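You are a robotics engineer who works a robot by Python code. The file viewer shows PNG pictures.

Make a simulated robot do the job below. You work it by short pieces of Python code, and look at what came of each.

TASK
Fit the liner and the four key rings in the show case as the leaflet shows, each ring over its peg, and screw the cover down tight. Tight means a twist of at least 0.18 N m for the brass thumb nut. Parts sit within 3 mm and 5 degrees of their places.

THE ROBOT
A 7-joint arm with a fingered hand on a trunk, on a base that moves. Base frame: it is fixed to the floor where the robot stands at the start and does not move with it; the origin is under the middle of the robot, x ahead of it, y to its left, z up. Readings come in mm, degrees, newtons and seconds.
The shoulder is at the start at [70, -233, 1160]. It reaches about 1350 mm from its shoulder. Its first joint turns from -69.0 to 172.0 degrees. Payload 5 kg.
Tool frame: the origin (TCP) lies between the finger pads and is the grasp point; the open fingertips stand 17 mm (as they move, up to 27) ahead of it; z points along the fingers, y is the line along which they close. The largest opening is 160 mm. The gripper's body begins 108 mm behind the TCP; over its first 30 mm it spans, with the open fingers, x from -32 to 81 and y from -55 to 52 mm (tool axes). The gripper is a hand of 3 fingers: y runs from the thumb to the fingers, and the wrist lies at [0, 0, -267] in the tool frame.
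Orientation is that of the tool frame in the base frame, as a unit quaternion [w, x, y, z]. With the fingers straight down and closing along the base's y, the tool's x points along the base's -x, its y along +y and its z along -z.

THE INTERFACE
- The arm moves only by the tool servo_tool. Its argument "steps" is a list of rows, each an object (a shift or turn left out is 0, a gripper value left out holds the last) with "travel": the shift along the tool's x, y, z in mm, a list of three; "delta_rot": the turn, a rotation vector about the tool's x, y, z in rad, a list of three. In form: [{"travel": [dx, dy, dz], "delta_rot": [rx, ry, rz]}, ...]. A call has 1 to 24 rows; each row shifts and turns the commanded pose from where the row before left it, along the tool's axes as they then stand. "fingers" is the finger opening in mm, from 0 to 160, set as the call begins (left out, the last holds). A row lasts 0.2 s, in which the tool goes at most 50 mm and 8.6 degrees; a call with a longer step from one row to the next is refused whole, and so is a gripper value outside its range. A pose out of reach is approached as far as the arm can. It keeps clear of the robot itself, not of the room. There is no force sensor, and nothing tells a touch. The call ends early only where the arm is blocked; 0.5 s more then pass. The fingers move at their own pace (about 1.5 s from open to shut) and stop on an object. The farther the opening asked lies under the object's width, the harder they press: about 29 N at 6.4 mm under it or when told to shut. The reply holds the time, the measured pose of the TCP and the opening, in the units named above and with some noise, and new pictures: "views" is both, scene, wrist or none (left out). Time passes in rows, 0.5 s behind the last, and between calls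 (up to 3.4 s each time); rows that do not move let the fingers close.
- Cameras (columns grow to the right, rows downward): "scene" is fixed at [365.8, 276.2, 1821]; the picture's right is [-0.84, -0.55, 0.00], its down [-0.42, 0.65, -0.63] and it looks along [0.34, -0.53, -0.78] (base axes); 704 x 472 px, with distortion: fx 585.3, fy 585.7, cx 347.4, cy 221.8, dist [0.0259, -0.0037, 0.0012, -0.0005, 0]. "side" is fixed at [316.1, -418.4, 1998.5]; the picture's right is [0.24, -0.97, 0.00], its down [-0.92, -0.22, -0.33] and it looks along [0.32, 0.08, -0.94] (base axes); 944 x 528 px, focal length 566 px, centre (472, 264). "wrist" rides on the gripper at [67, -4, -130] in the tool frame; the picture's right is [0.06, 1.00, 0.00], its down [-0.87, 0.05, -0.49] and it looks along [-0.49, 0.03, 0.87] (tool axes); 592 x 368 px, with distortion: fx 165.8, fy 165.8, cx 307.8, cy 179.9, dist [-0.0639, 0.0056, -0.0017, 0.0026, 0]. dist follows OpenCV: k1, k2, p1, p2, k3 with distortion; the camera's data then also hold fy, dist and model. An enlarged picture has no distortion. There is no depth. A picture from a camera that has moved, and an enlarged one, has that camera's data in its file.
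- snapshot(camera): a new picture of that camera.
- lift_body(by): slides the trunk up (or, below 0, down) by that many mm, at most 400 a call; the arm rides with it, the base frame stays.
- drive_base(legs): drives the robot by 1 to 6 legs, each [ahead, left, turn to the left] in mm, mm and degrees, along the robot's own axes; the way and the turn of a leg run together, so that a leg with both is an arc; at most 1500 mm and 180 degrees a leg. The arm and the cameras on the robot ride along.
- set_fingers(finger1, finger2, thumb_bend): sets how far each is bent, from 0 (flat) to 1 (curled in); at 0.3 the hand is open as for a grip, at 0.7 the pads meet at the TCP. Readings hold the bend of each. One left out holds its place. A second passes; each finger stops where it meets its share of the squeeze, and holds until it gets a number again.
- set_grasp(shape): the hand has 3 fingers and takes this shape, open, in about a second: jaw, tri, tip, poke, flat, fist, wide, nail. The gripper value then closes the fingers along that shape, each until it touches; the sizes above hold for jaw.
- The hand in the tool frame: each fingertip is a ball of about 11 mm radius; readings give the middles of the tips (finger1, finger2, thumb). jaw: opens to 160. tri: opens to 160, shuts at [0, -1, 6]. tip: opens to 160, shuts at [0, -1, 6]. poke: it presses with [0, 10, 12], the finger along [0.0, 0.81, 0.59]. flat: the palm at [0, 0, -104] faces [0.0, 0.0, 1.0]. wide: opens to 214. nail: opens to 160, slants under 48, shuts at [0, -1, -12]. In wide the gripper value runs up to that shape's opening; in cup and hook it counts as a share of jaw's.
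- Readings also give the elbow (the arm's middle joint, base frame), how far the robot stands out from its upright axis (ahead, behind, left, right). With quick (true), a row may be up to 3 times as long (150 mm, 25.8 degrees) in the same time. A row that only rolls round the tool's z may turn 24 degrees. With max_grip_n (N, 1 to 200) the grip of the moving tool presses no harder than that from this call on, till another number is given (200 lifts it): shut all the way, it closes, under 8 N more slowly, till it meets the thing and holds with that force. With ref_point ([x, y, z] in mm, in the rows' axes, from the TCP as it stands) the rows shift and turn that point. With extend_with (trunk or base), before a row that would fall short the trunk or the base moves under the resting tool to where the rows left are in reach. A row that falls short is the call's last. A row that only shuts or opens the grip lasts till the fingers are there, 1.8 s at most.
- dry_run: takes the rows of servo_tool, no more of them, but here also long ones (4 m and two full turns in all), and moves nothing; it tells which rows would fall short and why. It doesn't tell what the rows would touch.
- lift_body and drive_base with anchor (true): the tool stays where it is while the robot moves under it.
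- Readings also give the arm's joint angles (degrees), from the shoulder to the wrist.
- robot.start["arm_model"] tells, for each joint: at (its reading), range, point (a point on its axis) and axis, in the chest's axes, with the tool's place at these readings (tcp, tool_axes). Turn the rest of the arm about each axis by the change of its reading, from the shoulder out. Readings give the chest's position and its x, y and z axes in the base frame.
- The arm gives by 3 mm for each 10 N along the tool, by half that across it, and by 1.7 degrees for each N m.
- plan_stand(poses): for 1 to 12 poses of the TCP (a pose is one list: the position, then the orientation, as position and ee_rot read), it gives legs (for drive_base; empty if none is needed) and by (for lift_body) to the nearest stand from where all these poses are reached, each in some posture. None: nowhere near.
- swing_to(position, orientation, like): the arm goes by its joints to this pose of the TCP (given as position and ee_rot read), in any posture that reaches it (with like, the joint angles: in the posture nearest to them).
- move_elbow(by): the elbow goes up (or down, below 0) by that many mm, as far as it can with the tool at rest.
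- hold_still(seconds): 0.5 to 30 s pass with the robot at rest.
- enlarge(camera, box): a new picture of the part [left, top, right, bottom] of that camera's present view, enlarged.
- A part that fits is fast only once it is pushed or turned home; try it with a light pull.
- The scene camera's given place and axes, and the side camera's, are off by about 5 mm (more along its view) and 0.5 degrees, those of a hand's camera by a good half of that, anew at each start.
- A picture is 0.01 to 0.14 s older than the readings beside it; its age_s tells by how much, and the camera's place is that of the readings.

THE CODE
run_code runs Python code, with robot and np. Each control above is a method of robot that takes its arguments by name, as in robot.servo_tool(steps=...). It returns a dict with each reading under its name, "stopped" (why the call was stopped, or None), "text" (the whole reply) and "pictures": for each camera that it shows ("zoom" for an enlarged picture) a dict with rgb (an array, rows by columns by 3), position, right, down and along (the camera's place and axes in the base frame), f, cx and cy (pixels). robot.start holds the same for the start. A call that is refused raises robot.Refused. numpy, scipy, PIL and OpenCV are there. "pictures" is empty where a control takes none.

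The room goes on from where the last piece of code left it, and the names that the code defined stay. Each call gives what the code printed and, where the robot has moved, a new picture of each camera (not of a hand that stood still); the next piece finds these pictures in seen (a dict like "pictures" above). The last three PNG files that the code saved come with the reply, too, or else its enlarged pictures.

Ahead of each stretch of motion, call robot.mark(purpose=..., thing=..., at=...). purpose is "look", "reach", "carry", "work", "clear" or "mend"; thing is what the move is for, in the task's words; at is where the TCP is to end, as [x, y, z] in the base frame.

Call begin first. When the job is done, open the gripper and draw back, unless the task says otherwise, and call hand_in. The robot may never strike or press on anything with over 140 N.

Request:
begin()

```text
The code runs in /workdir/runs/start0.
t: 0.0
position: [559.1, -782.5, 1091.1]
ee_rot: [-0.001, -0.001, 1.0, -0.001]
width: 159.5
shape: jaw
bend: [0.3, 0.3, 0.3]
fingertips: [[15.2, 89.4, 6.9], [-14.8, 90.4, 6.6], [-0.2, -92.7, 5.6]]
joint angles: [-3.5, 122.8, -0.4, 92.4, -83.8, 32.2, 5.2]
elbow: [123.9, -704.9, 1460.4]
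trunk travel left (down, up): [-550.0, 390.0]
robot x, y, heading: [-1.5, 1.2, -0.1]
stands out: [606.0, 280.0, 280.0, 888.0]
chest position: [2.6, -7.9, 1160.0]
chest axes: [[1.0, 0.0, -0.0024], [0.0, 1.0, 0.0063], [0.0024, -0.0063, 1.0]]
at 0 s; pictures: scene, wrist, side
```

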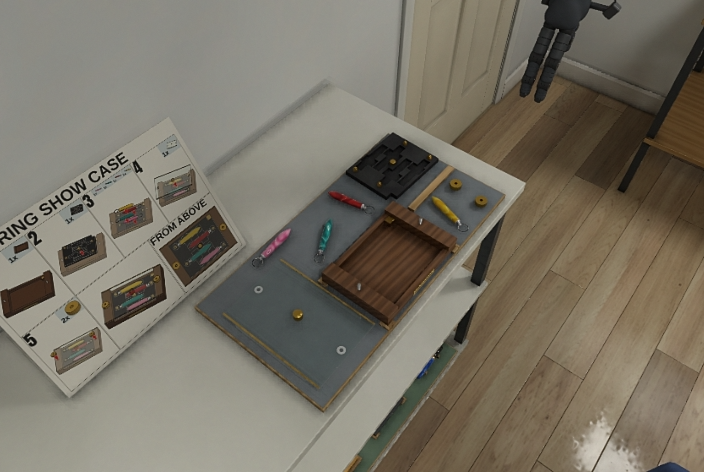

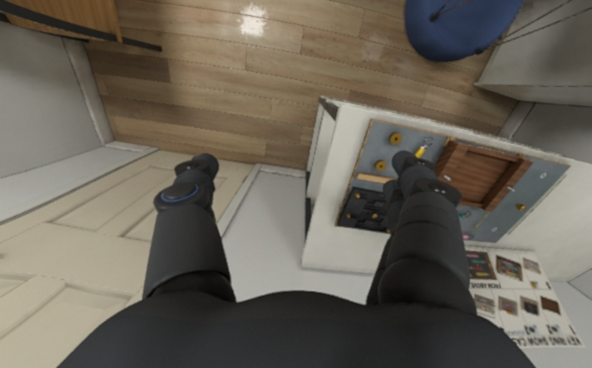

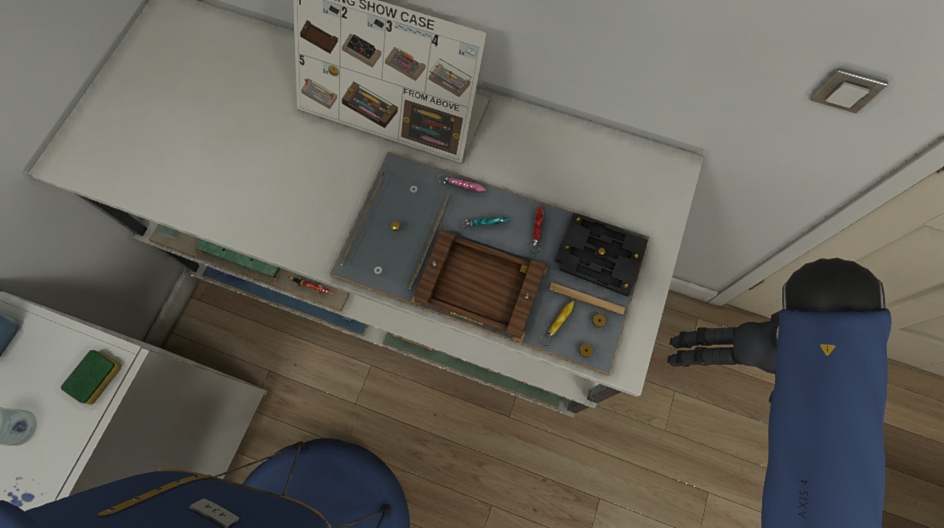

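```python
from PIL import Image
import cv2, json
print({k:(v if k not in('pictures','text') else None) for k,v in robot.start.items()})
def save(p,name):
    Image.fromarray(p['rgb']).save(name)
r=robot.enlarge(camera='scene',box=[0,110,260,400]); Z1=r['pictures']['zoom']; save(Z1,'a1.png'); print({k:v for k,v in Z1.items() if k!='rgb'},Z1['rgb'].shape)
r=robot.enlarge(camera='side',box=[285,0,495,165]); Z2=r['pictures']['zoom']; save(Z2,'a2.png'); print({k:v for k,v in Z2.items() if k!='rgb'},Z2['rgb'].shape)
r=robot.enlarge(camera='side',box=[320,140,660,385]); Z3=r['pictures']['zoom']; save(Z3,'a3.png')
```

```text
{'stopped': None, 'text': None, 't': 0.0, 'position': [559.1, -782.5, 1091.1], 'ee_rot': [-0.001, -0.001, 1.0, -0.001], 'width': 159.5, 'shape': 'jaw', 'bend': [0.3, 0.3, 0.3], 'fingertips': [[15.2, 89.4, 6.9], [-14.8, 90.4, 6.6], [-0.2, -92.7, 5.6]], 'joint angles': [-3.5, 122.8, -0.4, 92.4, -83.8, 32.2, 5.2], 'elbow': [123.9, -704.9, 1460.4], 'trunk travel left (down, up)': [-550.0, 390.0], 'robot x, y, heading': [-1.5, 1.2, -0.1], 'stands out': [606.0, 280.0, 280.0, 888.0], 'chest position': [2.6, -7.9, 1160.0], 'chest axes': [[1.0, 0.0, -0.0024], [0.0, 1.0, 0.0063], [0.0024, -0.0063, 1.0]], 'pictures': None, 'arm_model': {'at': [-3.53, 122.79, -0.38, 92.43, -83.81, 32.17, 5.2], 'range': [[-66.0, 170.0], [-23.0, 147.0], [-147.0, 147.0], [2.0, 144.0], [-84.0, 84.0], [-115.0, 115.0], [-172.0, 172.0]], 'point': [[67.2, -138.0, 1.6], [67.2, -226.0, 2.1], [72.6, -367.0, 94.1], [122.8, -696.3, 306.2], [548.0, -714.5, 289.4], [552.8, -765.4, 210.3], [553.0, -766.0, 155.3]], 'axis': [[0.0, -1.0, 0.0063], [-0.9982, 0.0004, 0.0592], [0.032, -0.8373, 0.5458], [0.0564, 0.5468, 0.8354], [0.0744, -0.8367, 0.5426], [0.9959, 0.0903, 0.0027], [0.0038, -0.0118, -0.9999]],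 'slides': [False, False, False, False, False, False, False], 'tcp': [553.8, -768.5, -56.4], 'tool_axes': [[-1.0, 0.0003, -0.0038], [0.0003, 0.9999, -0.0118], [0.0038, -0.0118, -0.9999]]}}
{'position': array([ 365.8,  276.2, 1821. ]), 'right': array([-0.8383, -0.5452,  0.    ]), 'down': array([-0.4229,  0.6503, -0.6311]), 'along': array([ 0.3441, -0.529 , -0.7757]), 'f': 959.1, 'cx': 607.1, 'cy': 182.9, 'age_s': 0.113} (474, 704, 3)
{'position': array([ 316.1, -418.4, 1998.5]), 'right': array([ 0.2355, -0.9719,  0.    ]), 'down': array([-0.9177, -0.2224, -0.3291]), 'along': array([ 0.3198,  0.0775, -0.9443]), 'f': 1811.4, 'cx': 734.4, 'cy': 844.8, 'age_s': 0.09} (528, 944, 3)
at 0 s; pictures: a1.png, a2.png, a3.png
```

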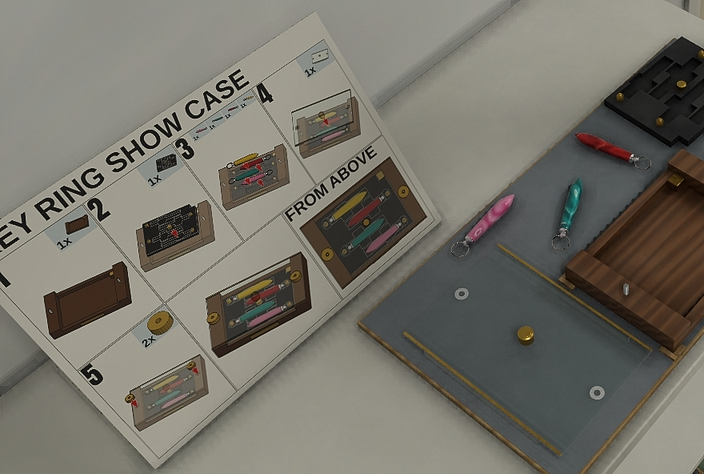

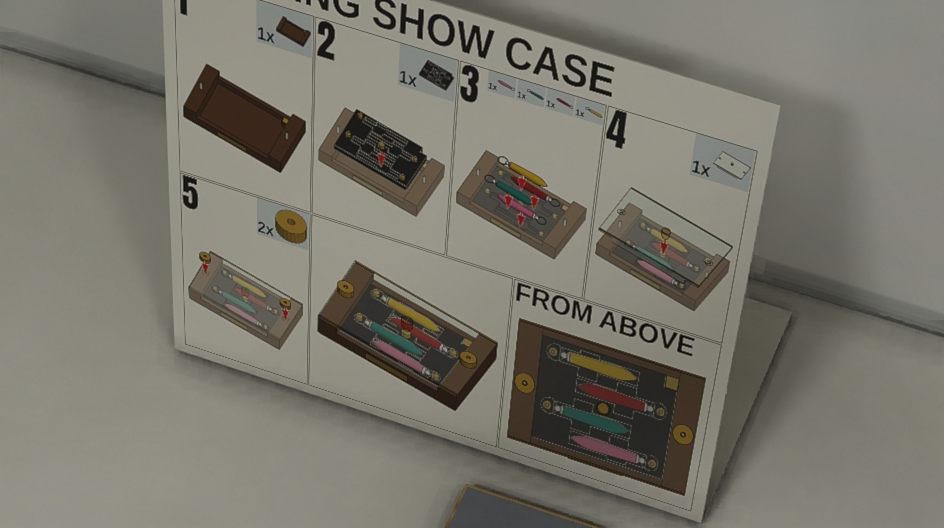

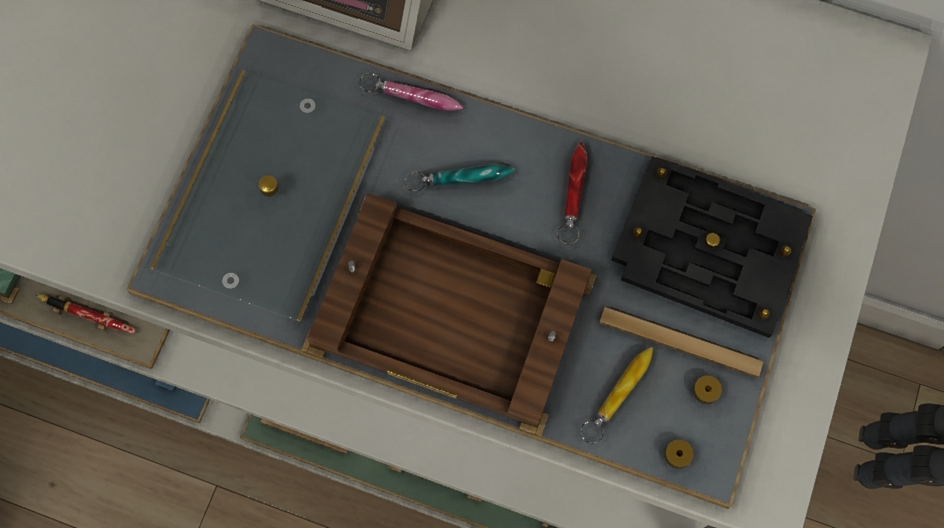

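```python
def zoom(cam,box,name=None):
    r=robot.enlarge(camera=cam,box=box); Z=r['pictures']['zoom']
    if name: save(Z,name)
    return Z
ZA=zoom('side',[385,80,485,165],'a1.png')
ZB=zoom('side',[540,200,660,305],'a2.png')
ZC=zoom('scene',[335,120,450,210],'a3.png')
```

```text
at 0 s; pictures: a1.png, a2.png, a3.png
```

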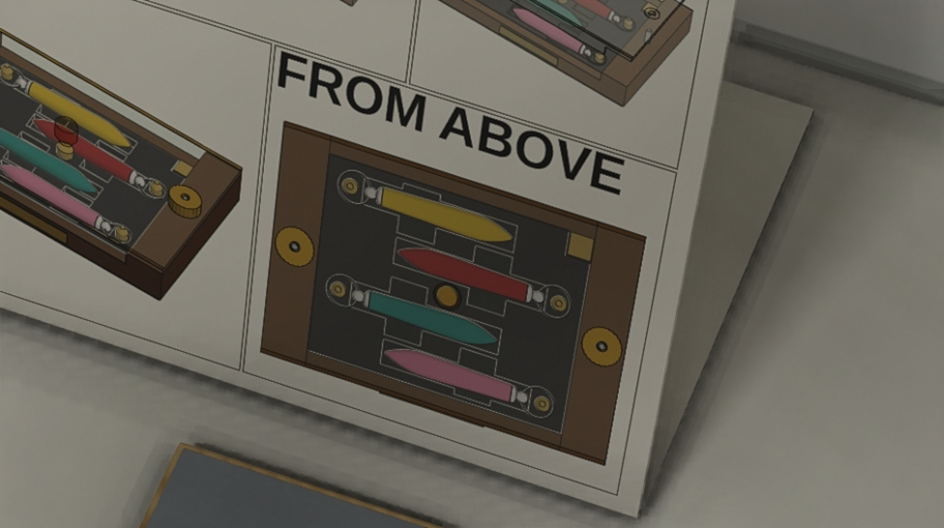

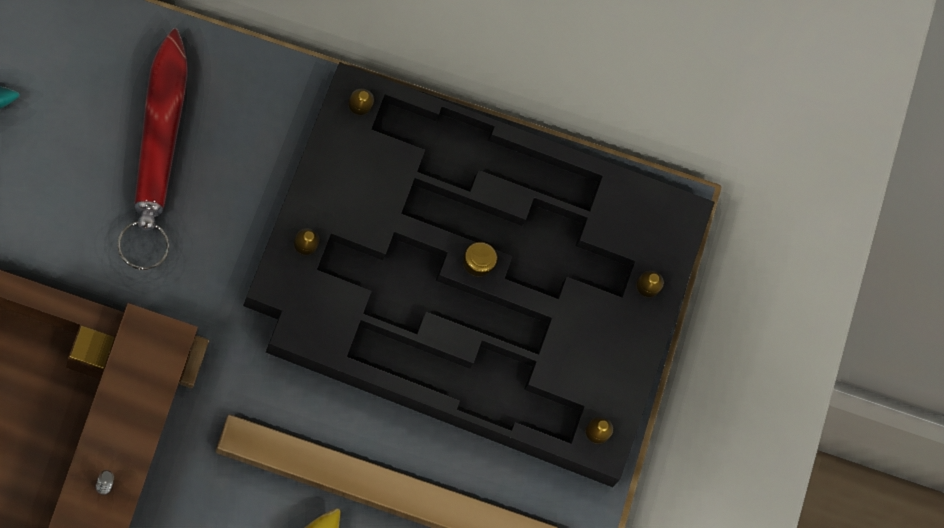

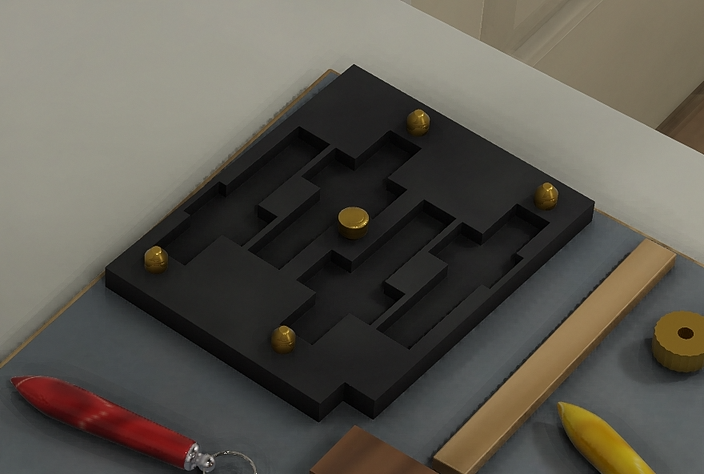

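```python
ZD=zoom('side',[290,0,400,70],'a1.png')
ZE=zoom('side',[400,220,560,350],'a2.png')
ZF=zoom('scene',[310,190,470,335],'a3.png')
```

```text
at 0 s; pictures: a1.png, a2.png, a3.png
```

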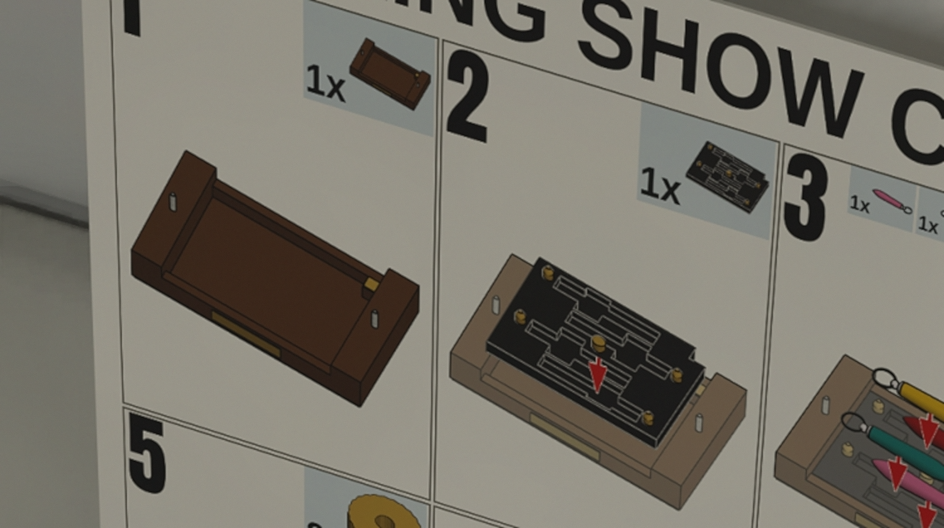

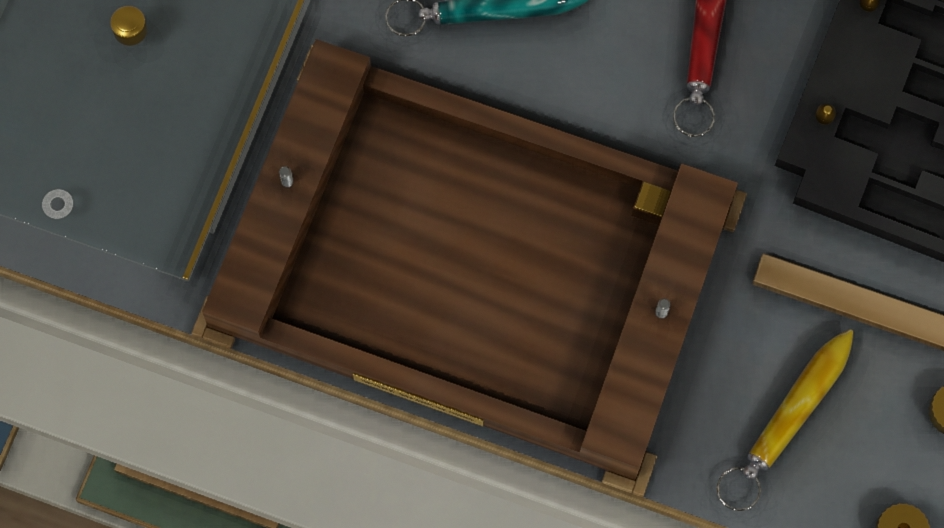

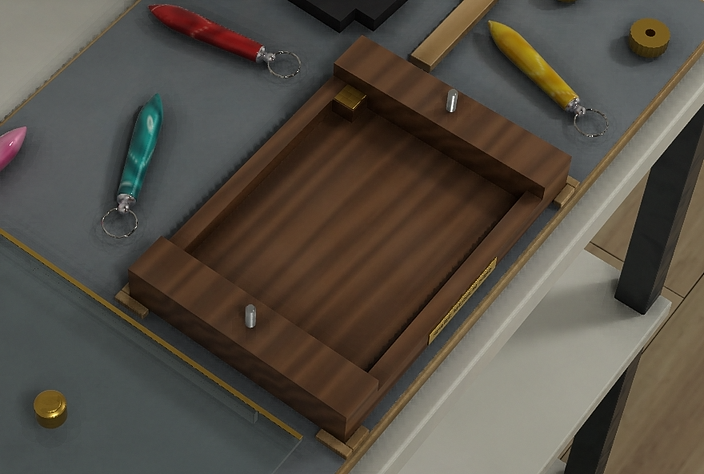

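```python
from scipy.spatial.transform import Rotation as Rot
from scipy.optimize import least_squares
np.set_printoptions(precision=2,suppress=True,linewidth=160)
def ray(Z,uv):
    d=np.array(Z['along'])+np.array(Z['right'])*(uv[0]-Z['cx'])/Z['f']+np.array(Z['down'])*(uv[1]-Z['cy'])/Z['f']
    return np.array(Z['position'],float),d/np.linalg.norm(d)
def tri(*obs):
    A=np.zeros((3,3));b=np.zeros(3)
    for Z,uv in obs:
        o,d=ray(Z,uv);M=np.eye(3)-np.outer(d,d);A+=M;b+=M@o
    p=np.linalg.solve(A,b)
    e=[np.linalg.norm(np.cross(p-ray(Z,uv)[0],ray(Z,uv)[1])) for Z,uv in obs]
    return p,np.array(e)
def onz(Z,uv,z):
    o,d=ray(Z,uv);return o+d*(z-o[2])/d[2]
def proj(Z,p):
    v=np.array(p,float)-Z['position'];w=v@Z['along']
    return np.array([Z['cx']+Z['f']*(v@Z['right'])/w,Z['cy']+Z['f']*(v@Z['down'])/w])
for n,a,b in [('studL',(286,171),(251,308)),('studR',(663,303),(453,93)),('Lfo',(316,41),(128,274)),('Lfi',(370,56),(162,237)),('Lni',(262,335),(379,380)),('Lno',(204,313),(346,418)),('Rfi',(681,165),(333,63)),('Rfo',(737,182),(362,35)),('Rno',(637,472),(571,156)),('Rni',(581,453),(544,187)),('knob',(127,21),(50,402))]:
    print(n,*tri((ZE,a),(ZF,b)))
for n,a,b in [('lknob',(481,256),(353,216)),('c1',(340,63),(106,270)),('c2',(713,199),(354,65)),('c3',(617,479),(594,202)),('c4',(266,347),(375,402)),('c5',(244,301),(320,406))]:
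    print(n,*tri((ZB,a),(ZC,b)))
print(robot.start['pictures'].keys())
for k,v in robot.start['pictures'].items(): print(k,{a:b for a,b in v.items() if a!='rgb'})
```

```text
studL [ 680.33 -248.75  880.71] [0.22 0.22]
studR [ 656.7  -451.97  885.24] [1.41 1.41]
Lfo [ 763.4  -241.84  857.35] [0.34 0.34]
Lfi [ 759.59 -272.82  862.42] [0.12 0.12]
Lni [ 597.59 -257.02  863.35] [0.55 0.55]
Lno [ 601.33 -225.13  863.51] [0.08 0.08]
Rfi [ 739.45 -446.31  865.95] [2.52 2.52]
Rfo [ 735.85 -476.54  867.55] [1.9 1.9]
Rno [ 573.53 -457.7   871.58] [2.62 2.62]
Rni [ 577.08 -428.58  869.21] [2.8 2.8]
knob [ 748.1  -141.59  863.98] [0.27 0.27]
lknob [ 800.71 -589.28  857.39] [3.12 3.12]
c1 [ 883.02 -515.82  841.02] [2.59 2.59]
c2 [ 855.24 -684.83  846.44] [3.02 3.02]
c3 [ 718.52 -662.08  849.97] [3.22 3.22]
c4 [ 742.15 -508.26  846.99] [2.94 2.94]
c5 [ 761.29 -495.31  844.89] [2.96 2.96]
dict_keys(['scene', 'wrist', 'side'])
scene {'position': array([ 365.8,  276.2, 1821. ]), 'right': array([-0.84, -0.55,  0.  ]), 'down': array([-0.42,  0.65, -0.63]), 'along': array([ 0.34, -0.53, -0.78]), 'f': 585.3, 'cx': 347.4, 'cy': 221.8, 'fy': 585.7, 'dist': array([ 0.03, -0.  ,  0.  , -0.  ,  0.  ]), 'model': 'radial', 'age_s': 0.113}
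wrist {'position': array([ 494.5, -786.3, 1220.6]), 'right': array([-0.06,  1.  ,  0.  ]), 'down': array([0.87, 0.05, 0.49]), 'along': array([ 0.49,  0.03, -0.87]), 'f': 165.8, 'cx': 307.8, 'cy': 179.9, 'fy': 165.8, 'dist': array([-0.06,  0.01, -0.  ,  0.  ,  0.  ]), 'model': 'radial', 'age_s': 0.093}
side {'position': array([ 316.1, -418.4, 1998.5]), 'right': array([ 0.24, -0.97,  0.  ]), 'down': array([-0.92, -0.22, -0.33]), 'along': array([ 0.32,  0.08, -0.94]), 'f': 566.1, 'cx': 472.0, 'cy': 264.0, 'age_s': 0.09}
at 0 s; pictures: none, as the robot has not moved
```

```python
ZG=zoom('side',[325,150,465,310],'a1.png')
ZH=zoom('scene',[190,250,390,415],'a2.png')
ZI=zoom('scene',[410,155,510,240],'a3.png')
```

```text
at 0 s; pictures: a1.png, a2.png, a3.png
```

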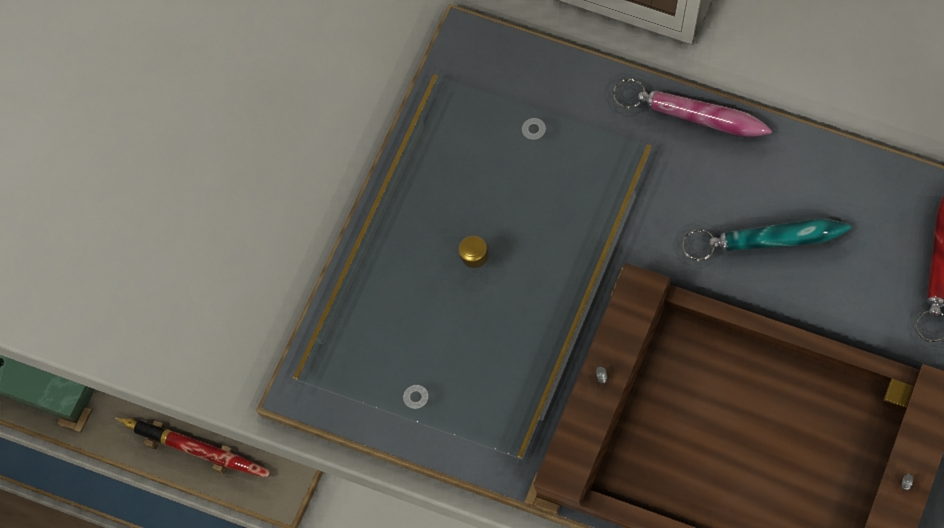

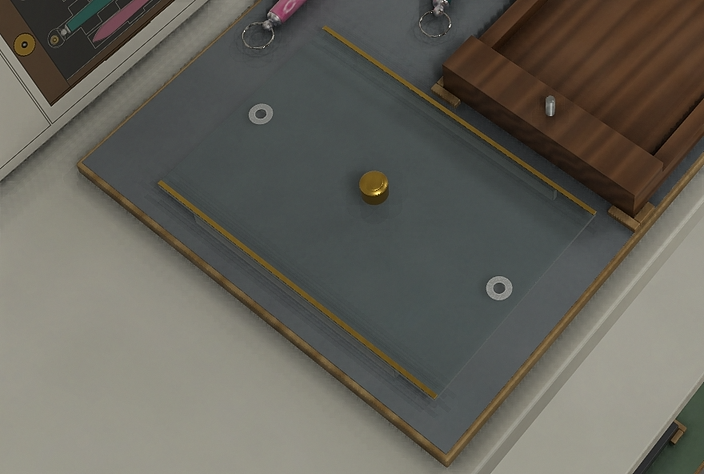

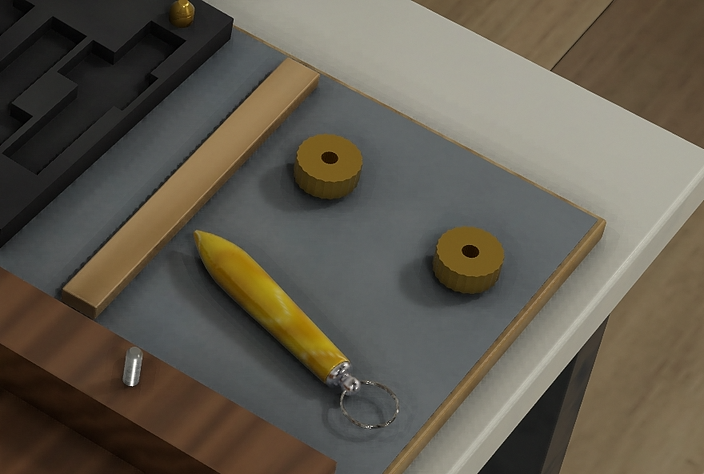

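```python
ZJ=zoom('side',[520,275,640,380],'a1.png')
W0a=zoom('wrist',[320,110,470,240],'a2.png')
W0b=zoom('wrist',[430,120,580,250],'a3.png')
print({a:b for a,b in W0a.items() if a!='rgb'})
```

```text
{'position': array([ 494.5, -786.3, 1220.6]), 'right': array([-0.06,  1.  ,  0.  ]), 'down': array([0.87, 0.05, 0.49]), 'along': array([ 0.49,  0.03, -0.87]), 'f': 443.9, 'cx': 47.6, 'cy': 199.5, 'age_s': 0.093}
at 0 s; pictures: a1.png, a2.png, a3.png
```

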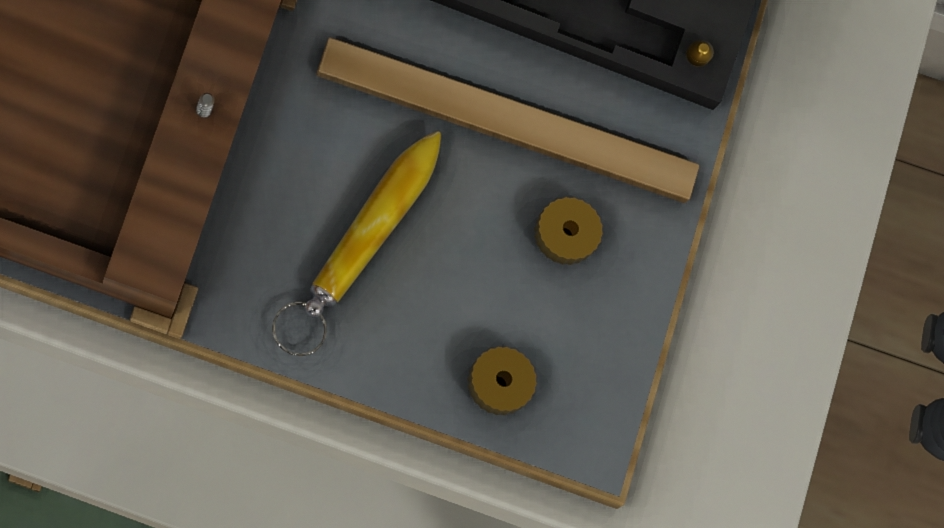

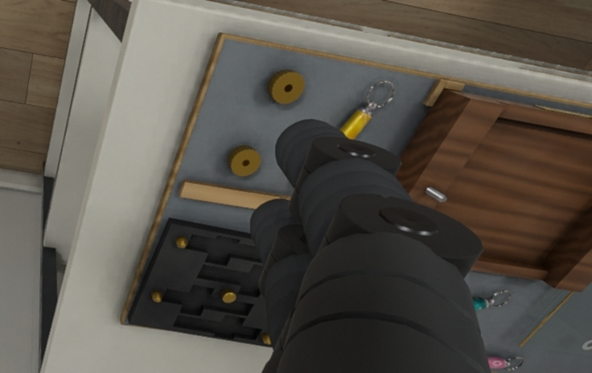

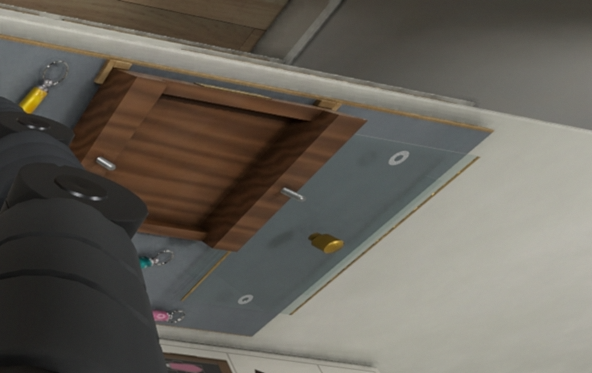

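```python
ZK=zoom('side',[425,165,565,255],'a1.png')
ZL=zoom('scene',[240,180,385,275],'a2.png')
ZM=zoom('side',[375,25,485,105],'a3.png')
```

```text
at 0 s; pictures: a1.png, a2.png, a3.png
```

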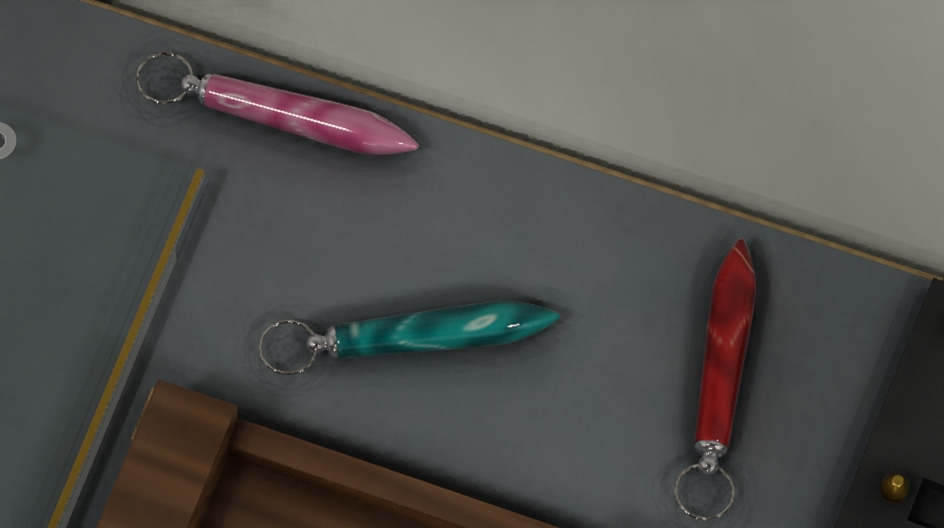

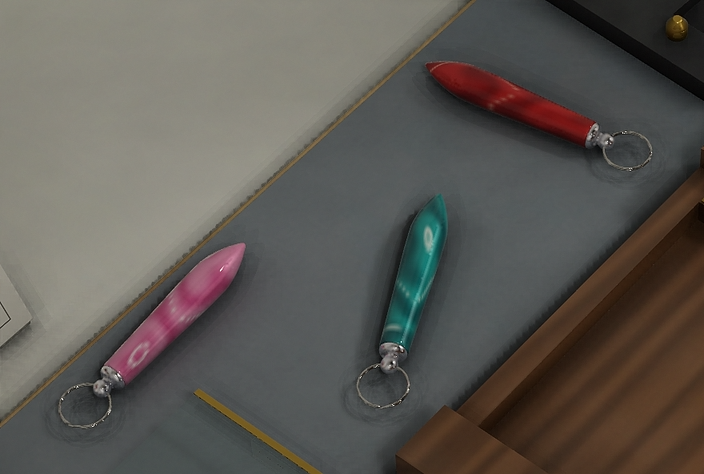

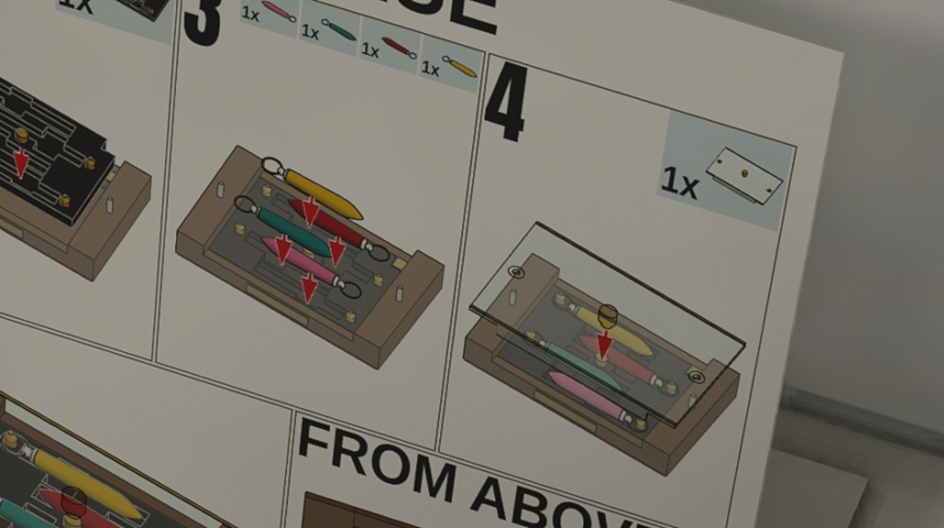

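```python
np.set_printoptions(precision=3,suppress=True,linewidth=160)
def quat2R(q): return Rot.from_quat([q[1],q[2],q[3],q[0]]).as_matrix()
def R2quat(R):
    q=Rot.from_matrix(R).as_quat(); return [q[3],q[0],q[1],q[2]]
for Z in (Z2,Z3,ZA,ZB,ZD,ZE,ZG,ZJ,ZK,ZM): Z['cam']='side'
for Z in (Z1,ZC,ZF,ZH,ZI,ZL): Z['cam']='scene'
for Z in (W0a,W0b): Z['cam']='wrist'
for Z in (W0a,W0b,ZE,ZB,ZF,ZC): print(Z['position'],Z['right'],Z['down'],Z['along'])
R0=quat2R(robot.start['ee_rot']);p0=np.array(robot.start['position'])
print(R0.T@(W0a['position']-p0), R0.T@W0a['right'],R0.T@W0a['down'],R0.T@W0a['along'])
print(robot.start['text'])
```

```text
[ 494.5 -786.3 1220.6] [-0.062  0.998  0.   ] [0.87  0.054 0.49 ] [ 0.489  0.03  -0.872]
[ 494.5 -786.3 1220.6] [-0.062  0.998  0.   ] [0.87  0.054 0.49 ] [ 0.489  0.03  -0.872]
[ 316.1 -418.4 1998.5] [ 0.235 -0.972  0.   ] [-0.918 -0.222 -0.329] [ 0.32   0.077 -0.944]
[ 316.1 -418.4 1998.5] [ 0.235 -0.972  0.   ] [-0.918 -0.222 -0.329] [ 0.32   0.077 -0.944]
[ 365.8  276.2 1821. ] [-0.838 -0.545  0.   ] [-0.423  0.65  -0.631] [ 0.344 -0.529 -0.776]
[ 365.8  276.2 1821. ] [-0.838 -0.545  0.   ] [-0.423  0.65  -0.631] [ 0.344 -0.529 -0.776]
[  64.867   -3.929 -129.363] [ 0.06   0.998 -0.002] [-0.869  0.051 -0.492] [-0.491  0.031  0.871]
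t: 0.0
position: [559.1, -782.5, 1091.1]
ee_rot: [-0.001, -0.001, 1.0, -0.001]
width: 159.5
shape: jaw
bend: [0.3, 0.3, 0.3]
fingertips: [[15.2, 89.4, 6.9], [-14.8, 90.4, 6.6], [-0.2, -92.7, 5.6]]
joint angles: [-3.5, 122.8, -0.4, 92.4, -83.8, 32.2, 5.2]
elbow: [123.9, -704.9, 1460.4]
trunk travel left (down, up): [-550.0, 390.0]
robot x, y, heading: [-1.5, 1.2, -0.1]
stands out: [606.0, 280.0, 280.0, 888.0]
chest position: [2.6, -7.9, 1160.0]
chest axes: [[1.0, 0.0, -0.0024], [0.0, 1.0, 0.0063], [0.0024, -0.0063, 1.0]]
at 0 s; pictures: none, as the robot has not moved
```

```python
for i in range(5):
    r=robot.snapshot(camera='wrist')
    p=r['pictures']['wrist']
    print(r.get('t'),r.get('position'),r.get('ee_rot'),p['position'],p['right'],p['along'])
print(r['text'])
print(r.keys())
r=robot.dry_run(steps=[{'travel':[-200,200,100],'delta_rot':[0,0,1.57]}]);print(r['text'])
```

```text
None None None [ 494.5 -786.3 1220.6] [-0.062  0.998  0.   ] [ 0.489  0.03  -0.872]
None None None [ 494.5 -786.3 1220.6] [-0.062  0.998  0.   ] [ 0.489  0.03  -0.872]
None None None [ 494.5 -786.3 1220.6] [-0.062  0.998  0.   ] [ 0.489  0.03  -0.872]
None None None [ 494.5 -786.3 1220.6] [-0.062  0.998  0.   ] [ 0.489  0.03  -0.872]
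None None None [ 494.5 -786.3 1220.6] [-0.062  0.998  0.   ] [ 0.489  0.03  -0.872]
taken
dict_keys(['stopped', 'text', 'taken', 'pictures'])
every row is in reach
fingertips at the last pose, as now bent (base frame): [[848.0, -566.0, 985.0], [848.0, -596.0, 985.0], [666.0, -581.0, 987.0]]
at 0 s; pictures: scene, wrist, side
```

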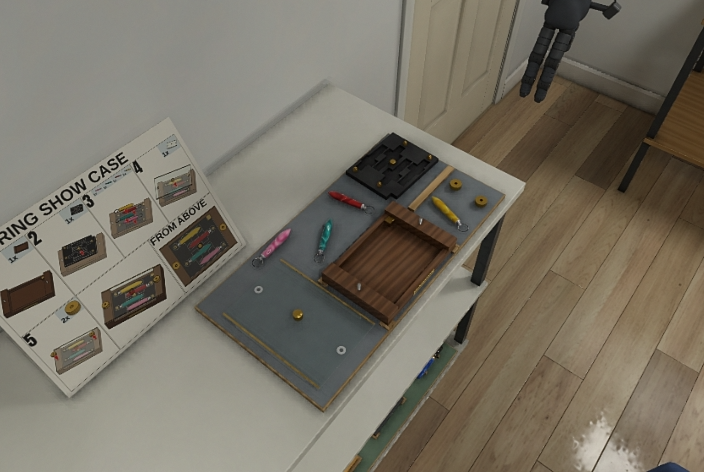

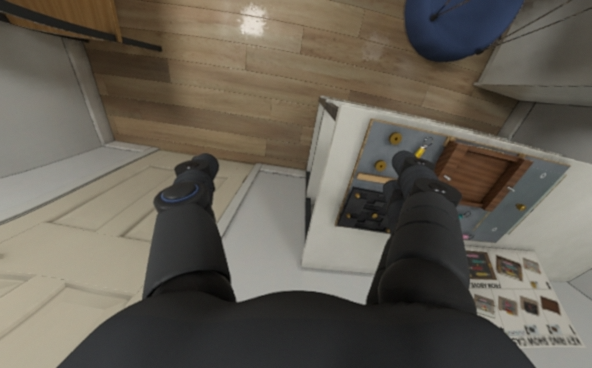

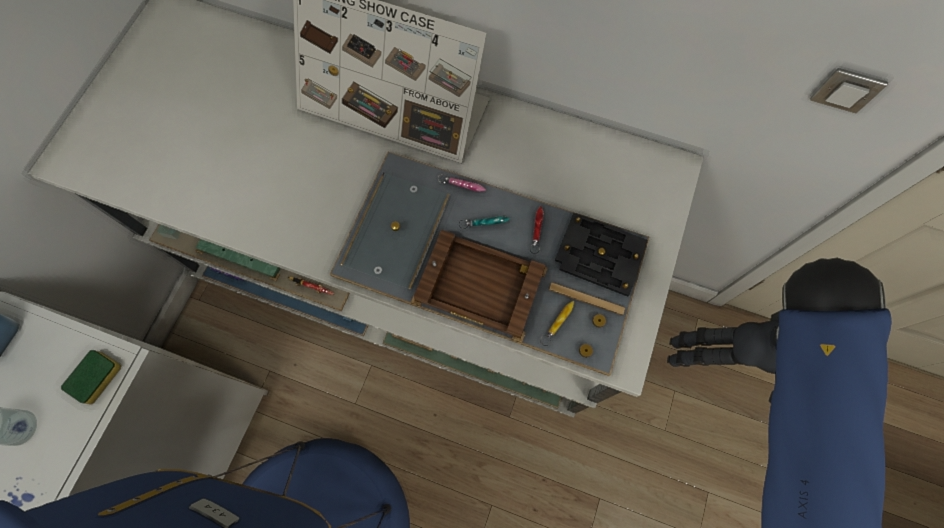

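```python
OBS=[] # name, Z, uv, sigma
def add(n,*a):
    for Z,uv in zip(a[::2],a[1::2]): OBS.append((n,Z,np.array(uv,float),1.0))
add('nut1',ZJ,(570.5,228),ZI,(329.5,157.5),W0a,(245,162))
add('nut2',ZJ,(504,378.5),ZI,(470,251),W0a,(287.5,87.5))
add('eyeA',ZG,(534,128.5),ZH,(260.5,114),W0b,(245.5,299.5))
add('eyeB',ZG,(415.5,396.5),ZH,(499,288),W0b,(398.5,158))
add('lknob',ZB,(481,255.5),ZC,(353,216),W0a,(230,298))
add('cknob',ZE,(127,21),ZF,(50,402),ZG,(473,248),ZH,(374,182))
add('studL',ZE,(286,171),ZF,(251,308),W0b,(302,197))
add('studR',ZE,(663,303),ZF,(453,93),W0a,(443,198),W0b,(113,165))
add('Lfo',ZE,(316,41),ZF,(128,274))
add('Lfi',ZE,(370,56),ZF,(162,237))
add('Lni',ZE,(262,335),ZF,(379,380),W0b,(339,113))
add('Lno',ZE,(204,313),ZF,(346,418),W0b,(366,121))
add('Rfi',ZE,(681,165),ZF,(333,63))
add('Rfo',ZE,(737,182),ZF,(362,35))
add('Rno',ZE,(637,472),ZF,(571,156),W0a,(471,99))
add('Rni',ZE,(581,453),ZF,(544,187),W0a,(503,105))
add('c1',ZB,(340,63),ZC,(106,270))
add('c2',ZB,(713,199),ZC,(354,65),W0a,(129,322))
add('c3',ZB,(617,479),ZC,(594,202),W0a,(171,219))
add('c4',ZB,(266,347),ZC,(375,402))
add('c5',ZB,(244,301),ZC,(320,406))
add('matNR',ZJ,(624,503),ZI,(605,220),W0a,(220,34))
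add('matNL',ZG,(258,409),ZH,(448,455),W0b,(493,131))
add('matFL',ZG,(450,5),ZH,(78,165))
add('ringY',ZJ,(300.5,328.5),ZI,(370,404.5),W0a,(381,95))
add('tipY',ZJ,(439,132),ZI,(195,232))
add('ringP',ZK,(164.5,77.5),ZL,(85,405))
add('tipP',ZK,(418,147),ZL,(244,244))
add('ringT',ZK,(288,347),ZL,(383.5,385.5))
add('tipT',ZK,(560,316),ZL,(441,194))
add('ringR',ZK,(704.5,491),ZL,(627.5,150))
add('tipR',ZK,(741,239),ZL,(426,66))
# corrected camera: correction (dx,dy,dz,rx,ry,rz) is expressed in the frame of the un-zoomed camera
CAL={'scene':np.zeros(6),'side':np.zeros(6),'wrist':np.zeros(6)}
def axes(Z):
    M=np.c_[Z['right'],Z['down'],Z['along']]; U,_,Vt=np.linalg.svd(M); return U@Vt
def cor(Z,c=None,dp=None):
    if c is None: c=CAL[Z['cam']]
    if 'M' not in Z: Z['M']=axes(Z)
    M=Z['M']; pos=np.array(Z['position'],float)+M@c[:3]; M2=M@Rot.from_rotvec(c[3:6]).as_matrix()
    if dp is None: dp=Z.get('dp')
    if dp is not None: pos=pos+dp[:3]; M2=Rot.from_rotvec(dp[3:]).as_matrix()@M2
    return pos,M2
def P(Z,p,c=None,dp=None):
    pos,M=cor(Z,c,dp); v=(np.asarray(p,float)-pos)@M
    return np.stack([Z['cx']+Z['f']*v[...,0]/v[...,2],Z['cy']+Z['f']*v[...,1]/v[...,2]],-1)
def ray(Z,uv):
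    pos,M=cor(Z); d=M@np.array([(uv[0]-Z['cx'])/Z['f'],(uv[1]-Z['cy'])/Z['f'],1]); return pos,d/np.linalg.norm(d)
def BA(level=()):
    names=sorted(set(o[0] for o in OBS))
    X0=np.array([tri(*[(o[1],o[2]) for o in OBS if o[0]==n])[0] for n in names])
    cams=['scene','side','wrist']
    sig={'scene':np.r_[4,4,8,[np.radians(.4)]*3],'side':np.r_[4,4,8,[np.radians(.4)]*3],'wrist':np.r_[2,2,3,[np.radians(.25)]*3]}
    def f(x):
        C={c:x[6*i:6*i+6] for i,c in enumerate(cams)}; X=dict(zip(names,x[18:].reshape(-1,3)))
        r=[(P(Z,X[n],C[Z['cam']])-uv)/s for n,Z,uv,s in OBS]
        r+=[C[c]/sig[c] for c in cams]
        for g in level:
            z=np.array([X[n][2] for n in g]); r.append((z-z.mean())/0.2)
        return np.concatenate(r)
    s=least_squares(f,np.r_[np.concatenate([CAL[c] for c in cams]),X0.ravel()],loss='soft_l1',x_scale='jac')
    for i,c in enumerate(cams): CAL[c]=s.x[6*i:6*i+6]
    X=dict(zip(names,s.x[18:].reshape(-1,3)))
    for n in names: print(n,X[n].round(1),[ (P(Z,X[n])-uv).round(1).tolist() for m,Z,uv,_ in OBS if m==n])
    for c in cams: print(c,CAL[c][:3],np.degrees(CAL[c][3:]))
    return X
LEV=[('nut1','nut2'),('eyeA','eyeB'),('studL','studR'),('Lfo','Lfi','Lni','Lno','Rfi','Rfo','Rno','Rni'),('c1','c2','c3','c4','c5'),('matNR','matNL','matFL'),('ringY','ringP','ringT','ringR')]
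X=BA(LEV)
```

```text
Lfi [ 756.8 -264.9  875.3] [[-0.1, 1.6], [-1.4, -0.5]]
Lfo [ 759.1 -234.   875.3] [[-1.3, -0.2], [0.5, -2.9]]
Lni [ 596.7 -248.8  875.4] [[-1.3, -0.6], [1.7, -0.1], [-1.3, 0.0]]
Lno [ 601.1 -217.6  875.3] [[-0.2, -0.8], [0.2, -0.7], [0.4, -1.4]]
Rfi [ 737.3 -437.2  875.3] [[0.3, -0.8], [0.7, 0.9]]
Rfo [ 734.4 -467.6  875.4] [[0.5, 0.4], [-0.8, 0.6]]
Rni [ 578.6 -420.   875.3] [[1.1, -5.5], [0.5, 0.9], [0.6, -0.6]]
Rno [ 574.6 -449.1  875.4] [[0.4, -3.3], [0.4, 2.5], [-0.3, -1.8]]
c1 [ 877.6 -505.   855. ] [[-0.8, 0.0], [0.2, -1.2]]
c2 [ 851.7 -674.1  855. ] [[0.1, 1.9], [-1.2, -0.1], [-0.0, 0.4]]
c3 [ 717.5 -652.8  855. ] [[0.8, 0.1], [0.1, 0.9], [0.8, 3.2]]
c4 [ 740.6 -498.9  855. ] [[0.6, -1.5], [0.7, 2.1]]
c5 [ 759.1 -485.6  855. ] [[0.2, -2.2], [1.0, 0.7]]
cknob [ 744.9 -135.3  879.5] [[0.4, -0.1], [0.2, 0.2], [-0.5, -0.0], [-0.2, -0.1]]
eyeA [ 847.5 -145.8  859. ] [[-0.0, 0.0], [0.0, 0.2], [-0.3, 0.1]]
eyeB [ 643.7 -124.2  859. ] [[0.5, 0.3], [-0.5, -0.0], [0.5, -0.0]]
lknob [ 797.7 -578.7  867.2] [[-0.4, -0.3], [0.2, -0.2], [-0.4, -0.6]]
matFL [934.9 -57.1 841.6] [[-0.5, 0.1], [0.1, -0.6]]
matNL [615.3 -23.7 841.7] [[2.4, 1.6], [-1.2, 1.3], [-0.2, 0.2]]
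matNR [ 545.6 -643.9  841.6] [[-0.0, 0.7], [-0.2, -0.7], [1.3, 0.6]]
nut1 [ 648.5 -601.3  857.7] [[0.0, 0.0], [-0.0, -0.0], [0.1, -0.1]]
nut2 [ 580.5 -585.5  857.7] [[-0.1, 0.0], [-0.0, -0.1], [-0.1, -0.0]]
ringP [ 893.4 -200.1  850.3] [[0.1, -0.4], [0.3, 0.2]]
ringR [ 774.8 -438.7  850.3] [[-0.0, 0.1], [-0.1, -0.0]]
ringT [ 794.3 -274.4  850.3] [[-0.0, 0.2], [-0.1, -0.1]]
ringY [ 582.4 -501.8  850.3] [[-1.3, 0.4], [-0.5, -1.4], [-0.7, -1.3]]
studL [ 678.6 -241.2  892.5] [[-0.0, 0.9], [-0.3, -0.2], [0.1, 1.8]]
studR [ 655.8 -443.1  892.5] [[-0.2, 0.9], [-0.2, 0.1], [0.2, 0.0], [-0.8, 1.7]]
tipP [ 886.4 -302.9  852.8] [[0.1, -0.4], [0.3, 0.3]]
tipR [ 877.8 -431.2  852.4] [[-0.0, 0.2], [-0.2, -0.2]]
tipT [ 829.8 -371.3  853.3] [[-0.0, 0.2], [-0.2, -0.2]]
tipY [ 677.4 -541.9  852.4] [[-0.1, 0.4], [-0.3, -0.2]]
scene [ 0.657 -0.769  6.061] [-0.058 -0.067  0.681]
side [-3.453 -1.816 -2.869] [ 0.149 -0.233 -0.148]
wrist [-0.334 -0.301  0.088] [-0.061 -0.141 -0.174]
at 0 s; pictures: none, as the robot has not moved
```

```python
from PIL import ImageDraw
def zoom(cam,box,name=None):
    r=robot.enlarge(camera=cam,box=[int(round(b)) for b in box]); Z=r['pictures']['zoom']; Z['cam']=cam
    if name: save(Z,name)
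    return Z
def frame(o,yaw):
    c,s=np.cos(np.radians(yaw)),np.sin(np.radians(yaw))
    R=np.array([[c,-s,0],[s,c,0],[0,0,1]]); o=np.array(o,float)
    return lambda p: np.asarray(p,float)@R.T+o
def ortho(Z,F,z,xr,yr,s=5,grid=10,gain=1.0,gamma=1.0):
    # picture: up = +x(local), left = +y(local)
    xs=np.arange(xr[1],xr[0],-1/s); ys=np.arange(yr[1],yr[0],-1/s)
    Y,Xg=np.meshgrid(ys,xs); uv=P(Z,F(np.stack([Xg,Y,np.full_like(Xg,z)],-1))).astype(np.float32)
    im=cv2.remap(Z['rgb'],uv[...,0]-PIX,uv[...,1]-PIX,cv2.INTER_CUBIC)
    im=(np.clip((im/255.)**gamma*gain,0,1)*255).astype(np.uint8)
    I=Image.fromarray(im); d=ImageDraw.Draw(I,'RGBA')
    if grid:
        for x in np.arange(np.ceil(xr[0]/grid)*grid,xr[1],grid):
            v=(xr[1]-x)*s; d.line([(0,v),(I.size[0],v)],fill=(0,255,255,50)); d.text((0,v-5),'%d'%x,fill=(255,255,0,255))
        for y in np.arange(np.ceil(yr[0]/grid)*grid,yr[1],grid):
            u=(yr[1]-y)*s; d.line([(u,0),(u,I.size[1])],fill=(0,255,255,50)); d.text((u-6,0),'%d'%y,fill=(255,255,0,255))
    return I
PIX=0.0
def yawof(v): return np.degrees(np.arctan2(v[1],v[0]))
yl=yawof(X['c1']-X['c2'])-90; print(yl, yawof(X['c2']-X['c3']), np.linalg.norm(X['c1']-X['c2']),np.linalg.norm(X['c3']-X['c2']),(X['c1']+X['c3'])/2)
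yc=yawof(X['studL']-X['studR'])-90; print(yc,np.linalg.norm(X['studL']-X['studR']),(X['studL']+X['studR'])/2)
print(yawof(X['eyeA']-X['eyeB']),np.linalg.norm(X['eyeA']-X['eyeB']),(X['eyeA']+X['eyeB'])/2)
FL=frame([797.6,-578.8,0],yl); FC=frame([667.2,-342.15,0],yc)
ortho(ZB,FL,855,(-80,80),(-100,100),6,gamma=.6,gain=1.4).save('a1.png')
ortho(ZE,FC,875.3,(-95,95),(-130,130),5,gamma=.7,gain=1.2).save('a2.png')
ortho(ZC,FL,855,(-80,80),(-100,100),6,gamma=.6,gain=1.4).save('a3.png')
```

```text
-8.725436762579918 -9.007308793822798 171.01226456446278 135.87982051091333 [ 797.553 -578.899  854.981]
-6.4514632405428785 203.2646592582407 [ 667.224 -342.151  892.473]
-6.0494277781479875 204.8932875980126 [ 745.609 -135.029  858.978]
at 0 s; pictures: a1.png, a2.png, a3.png
```

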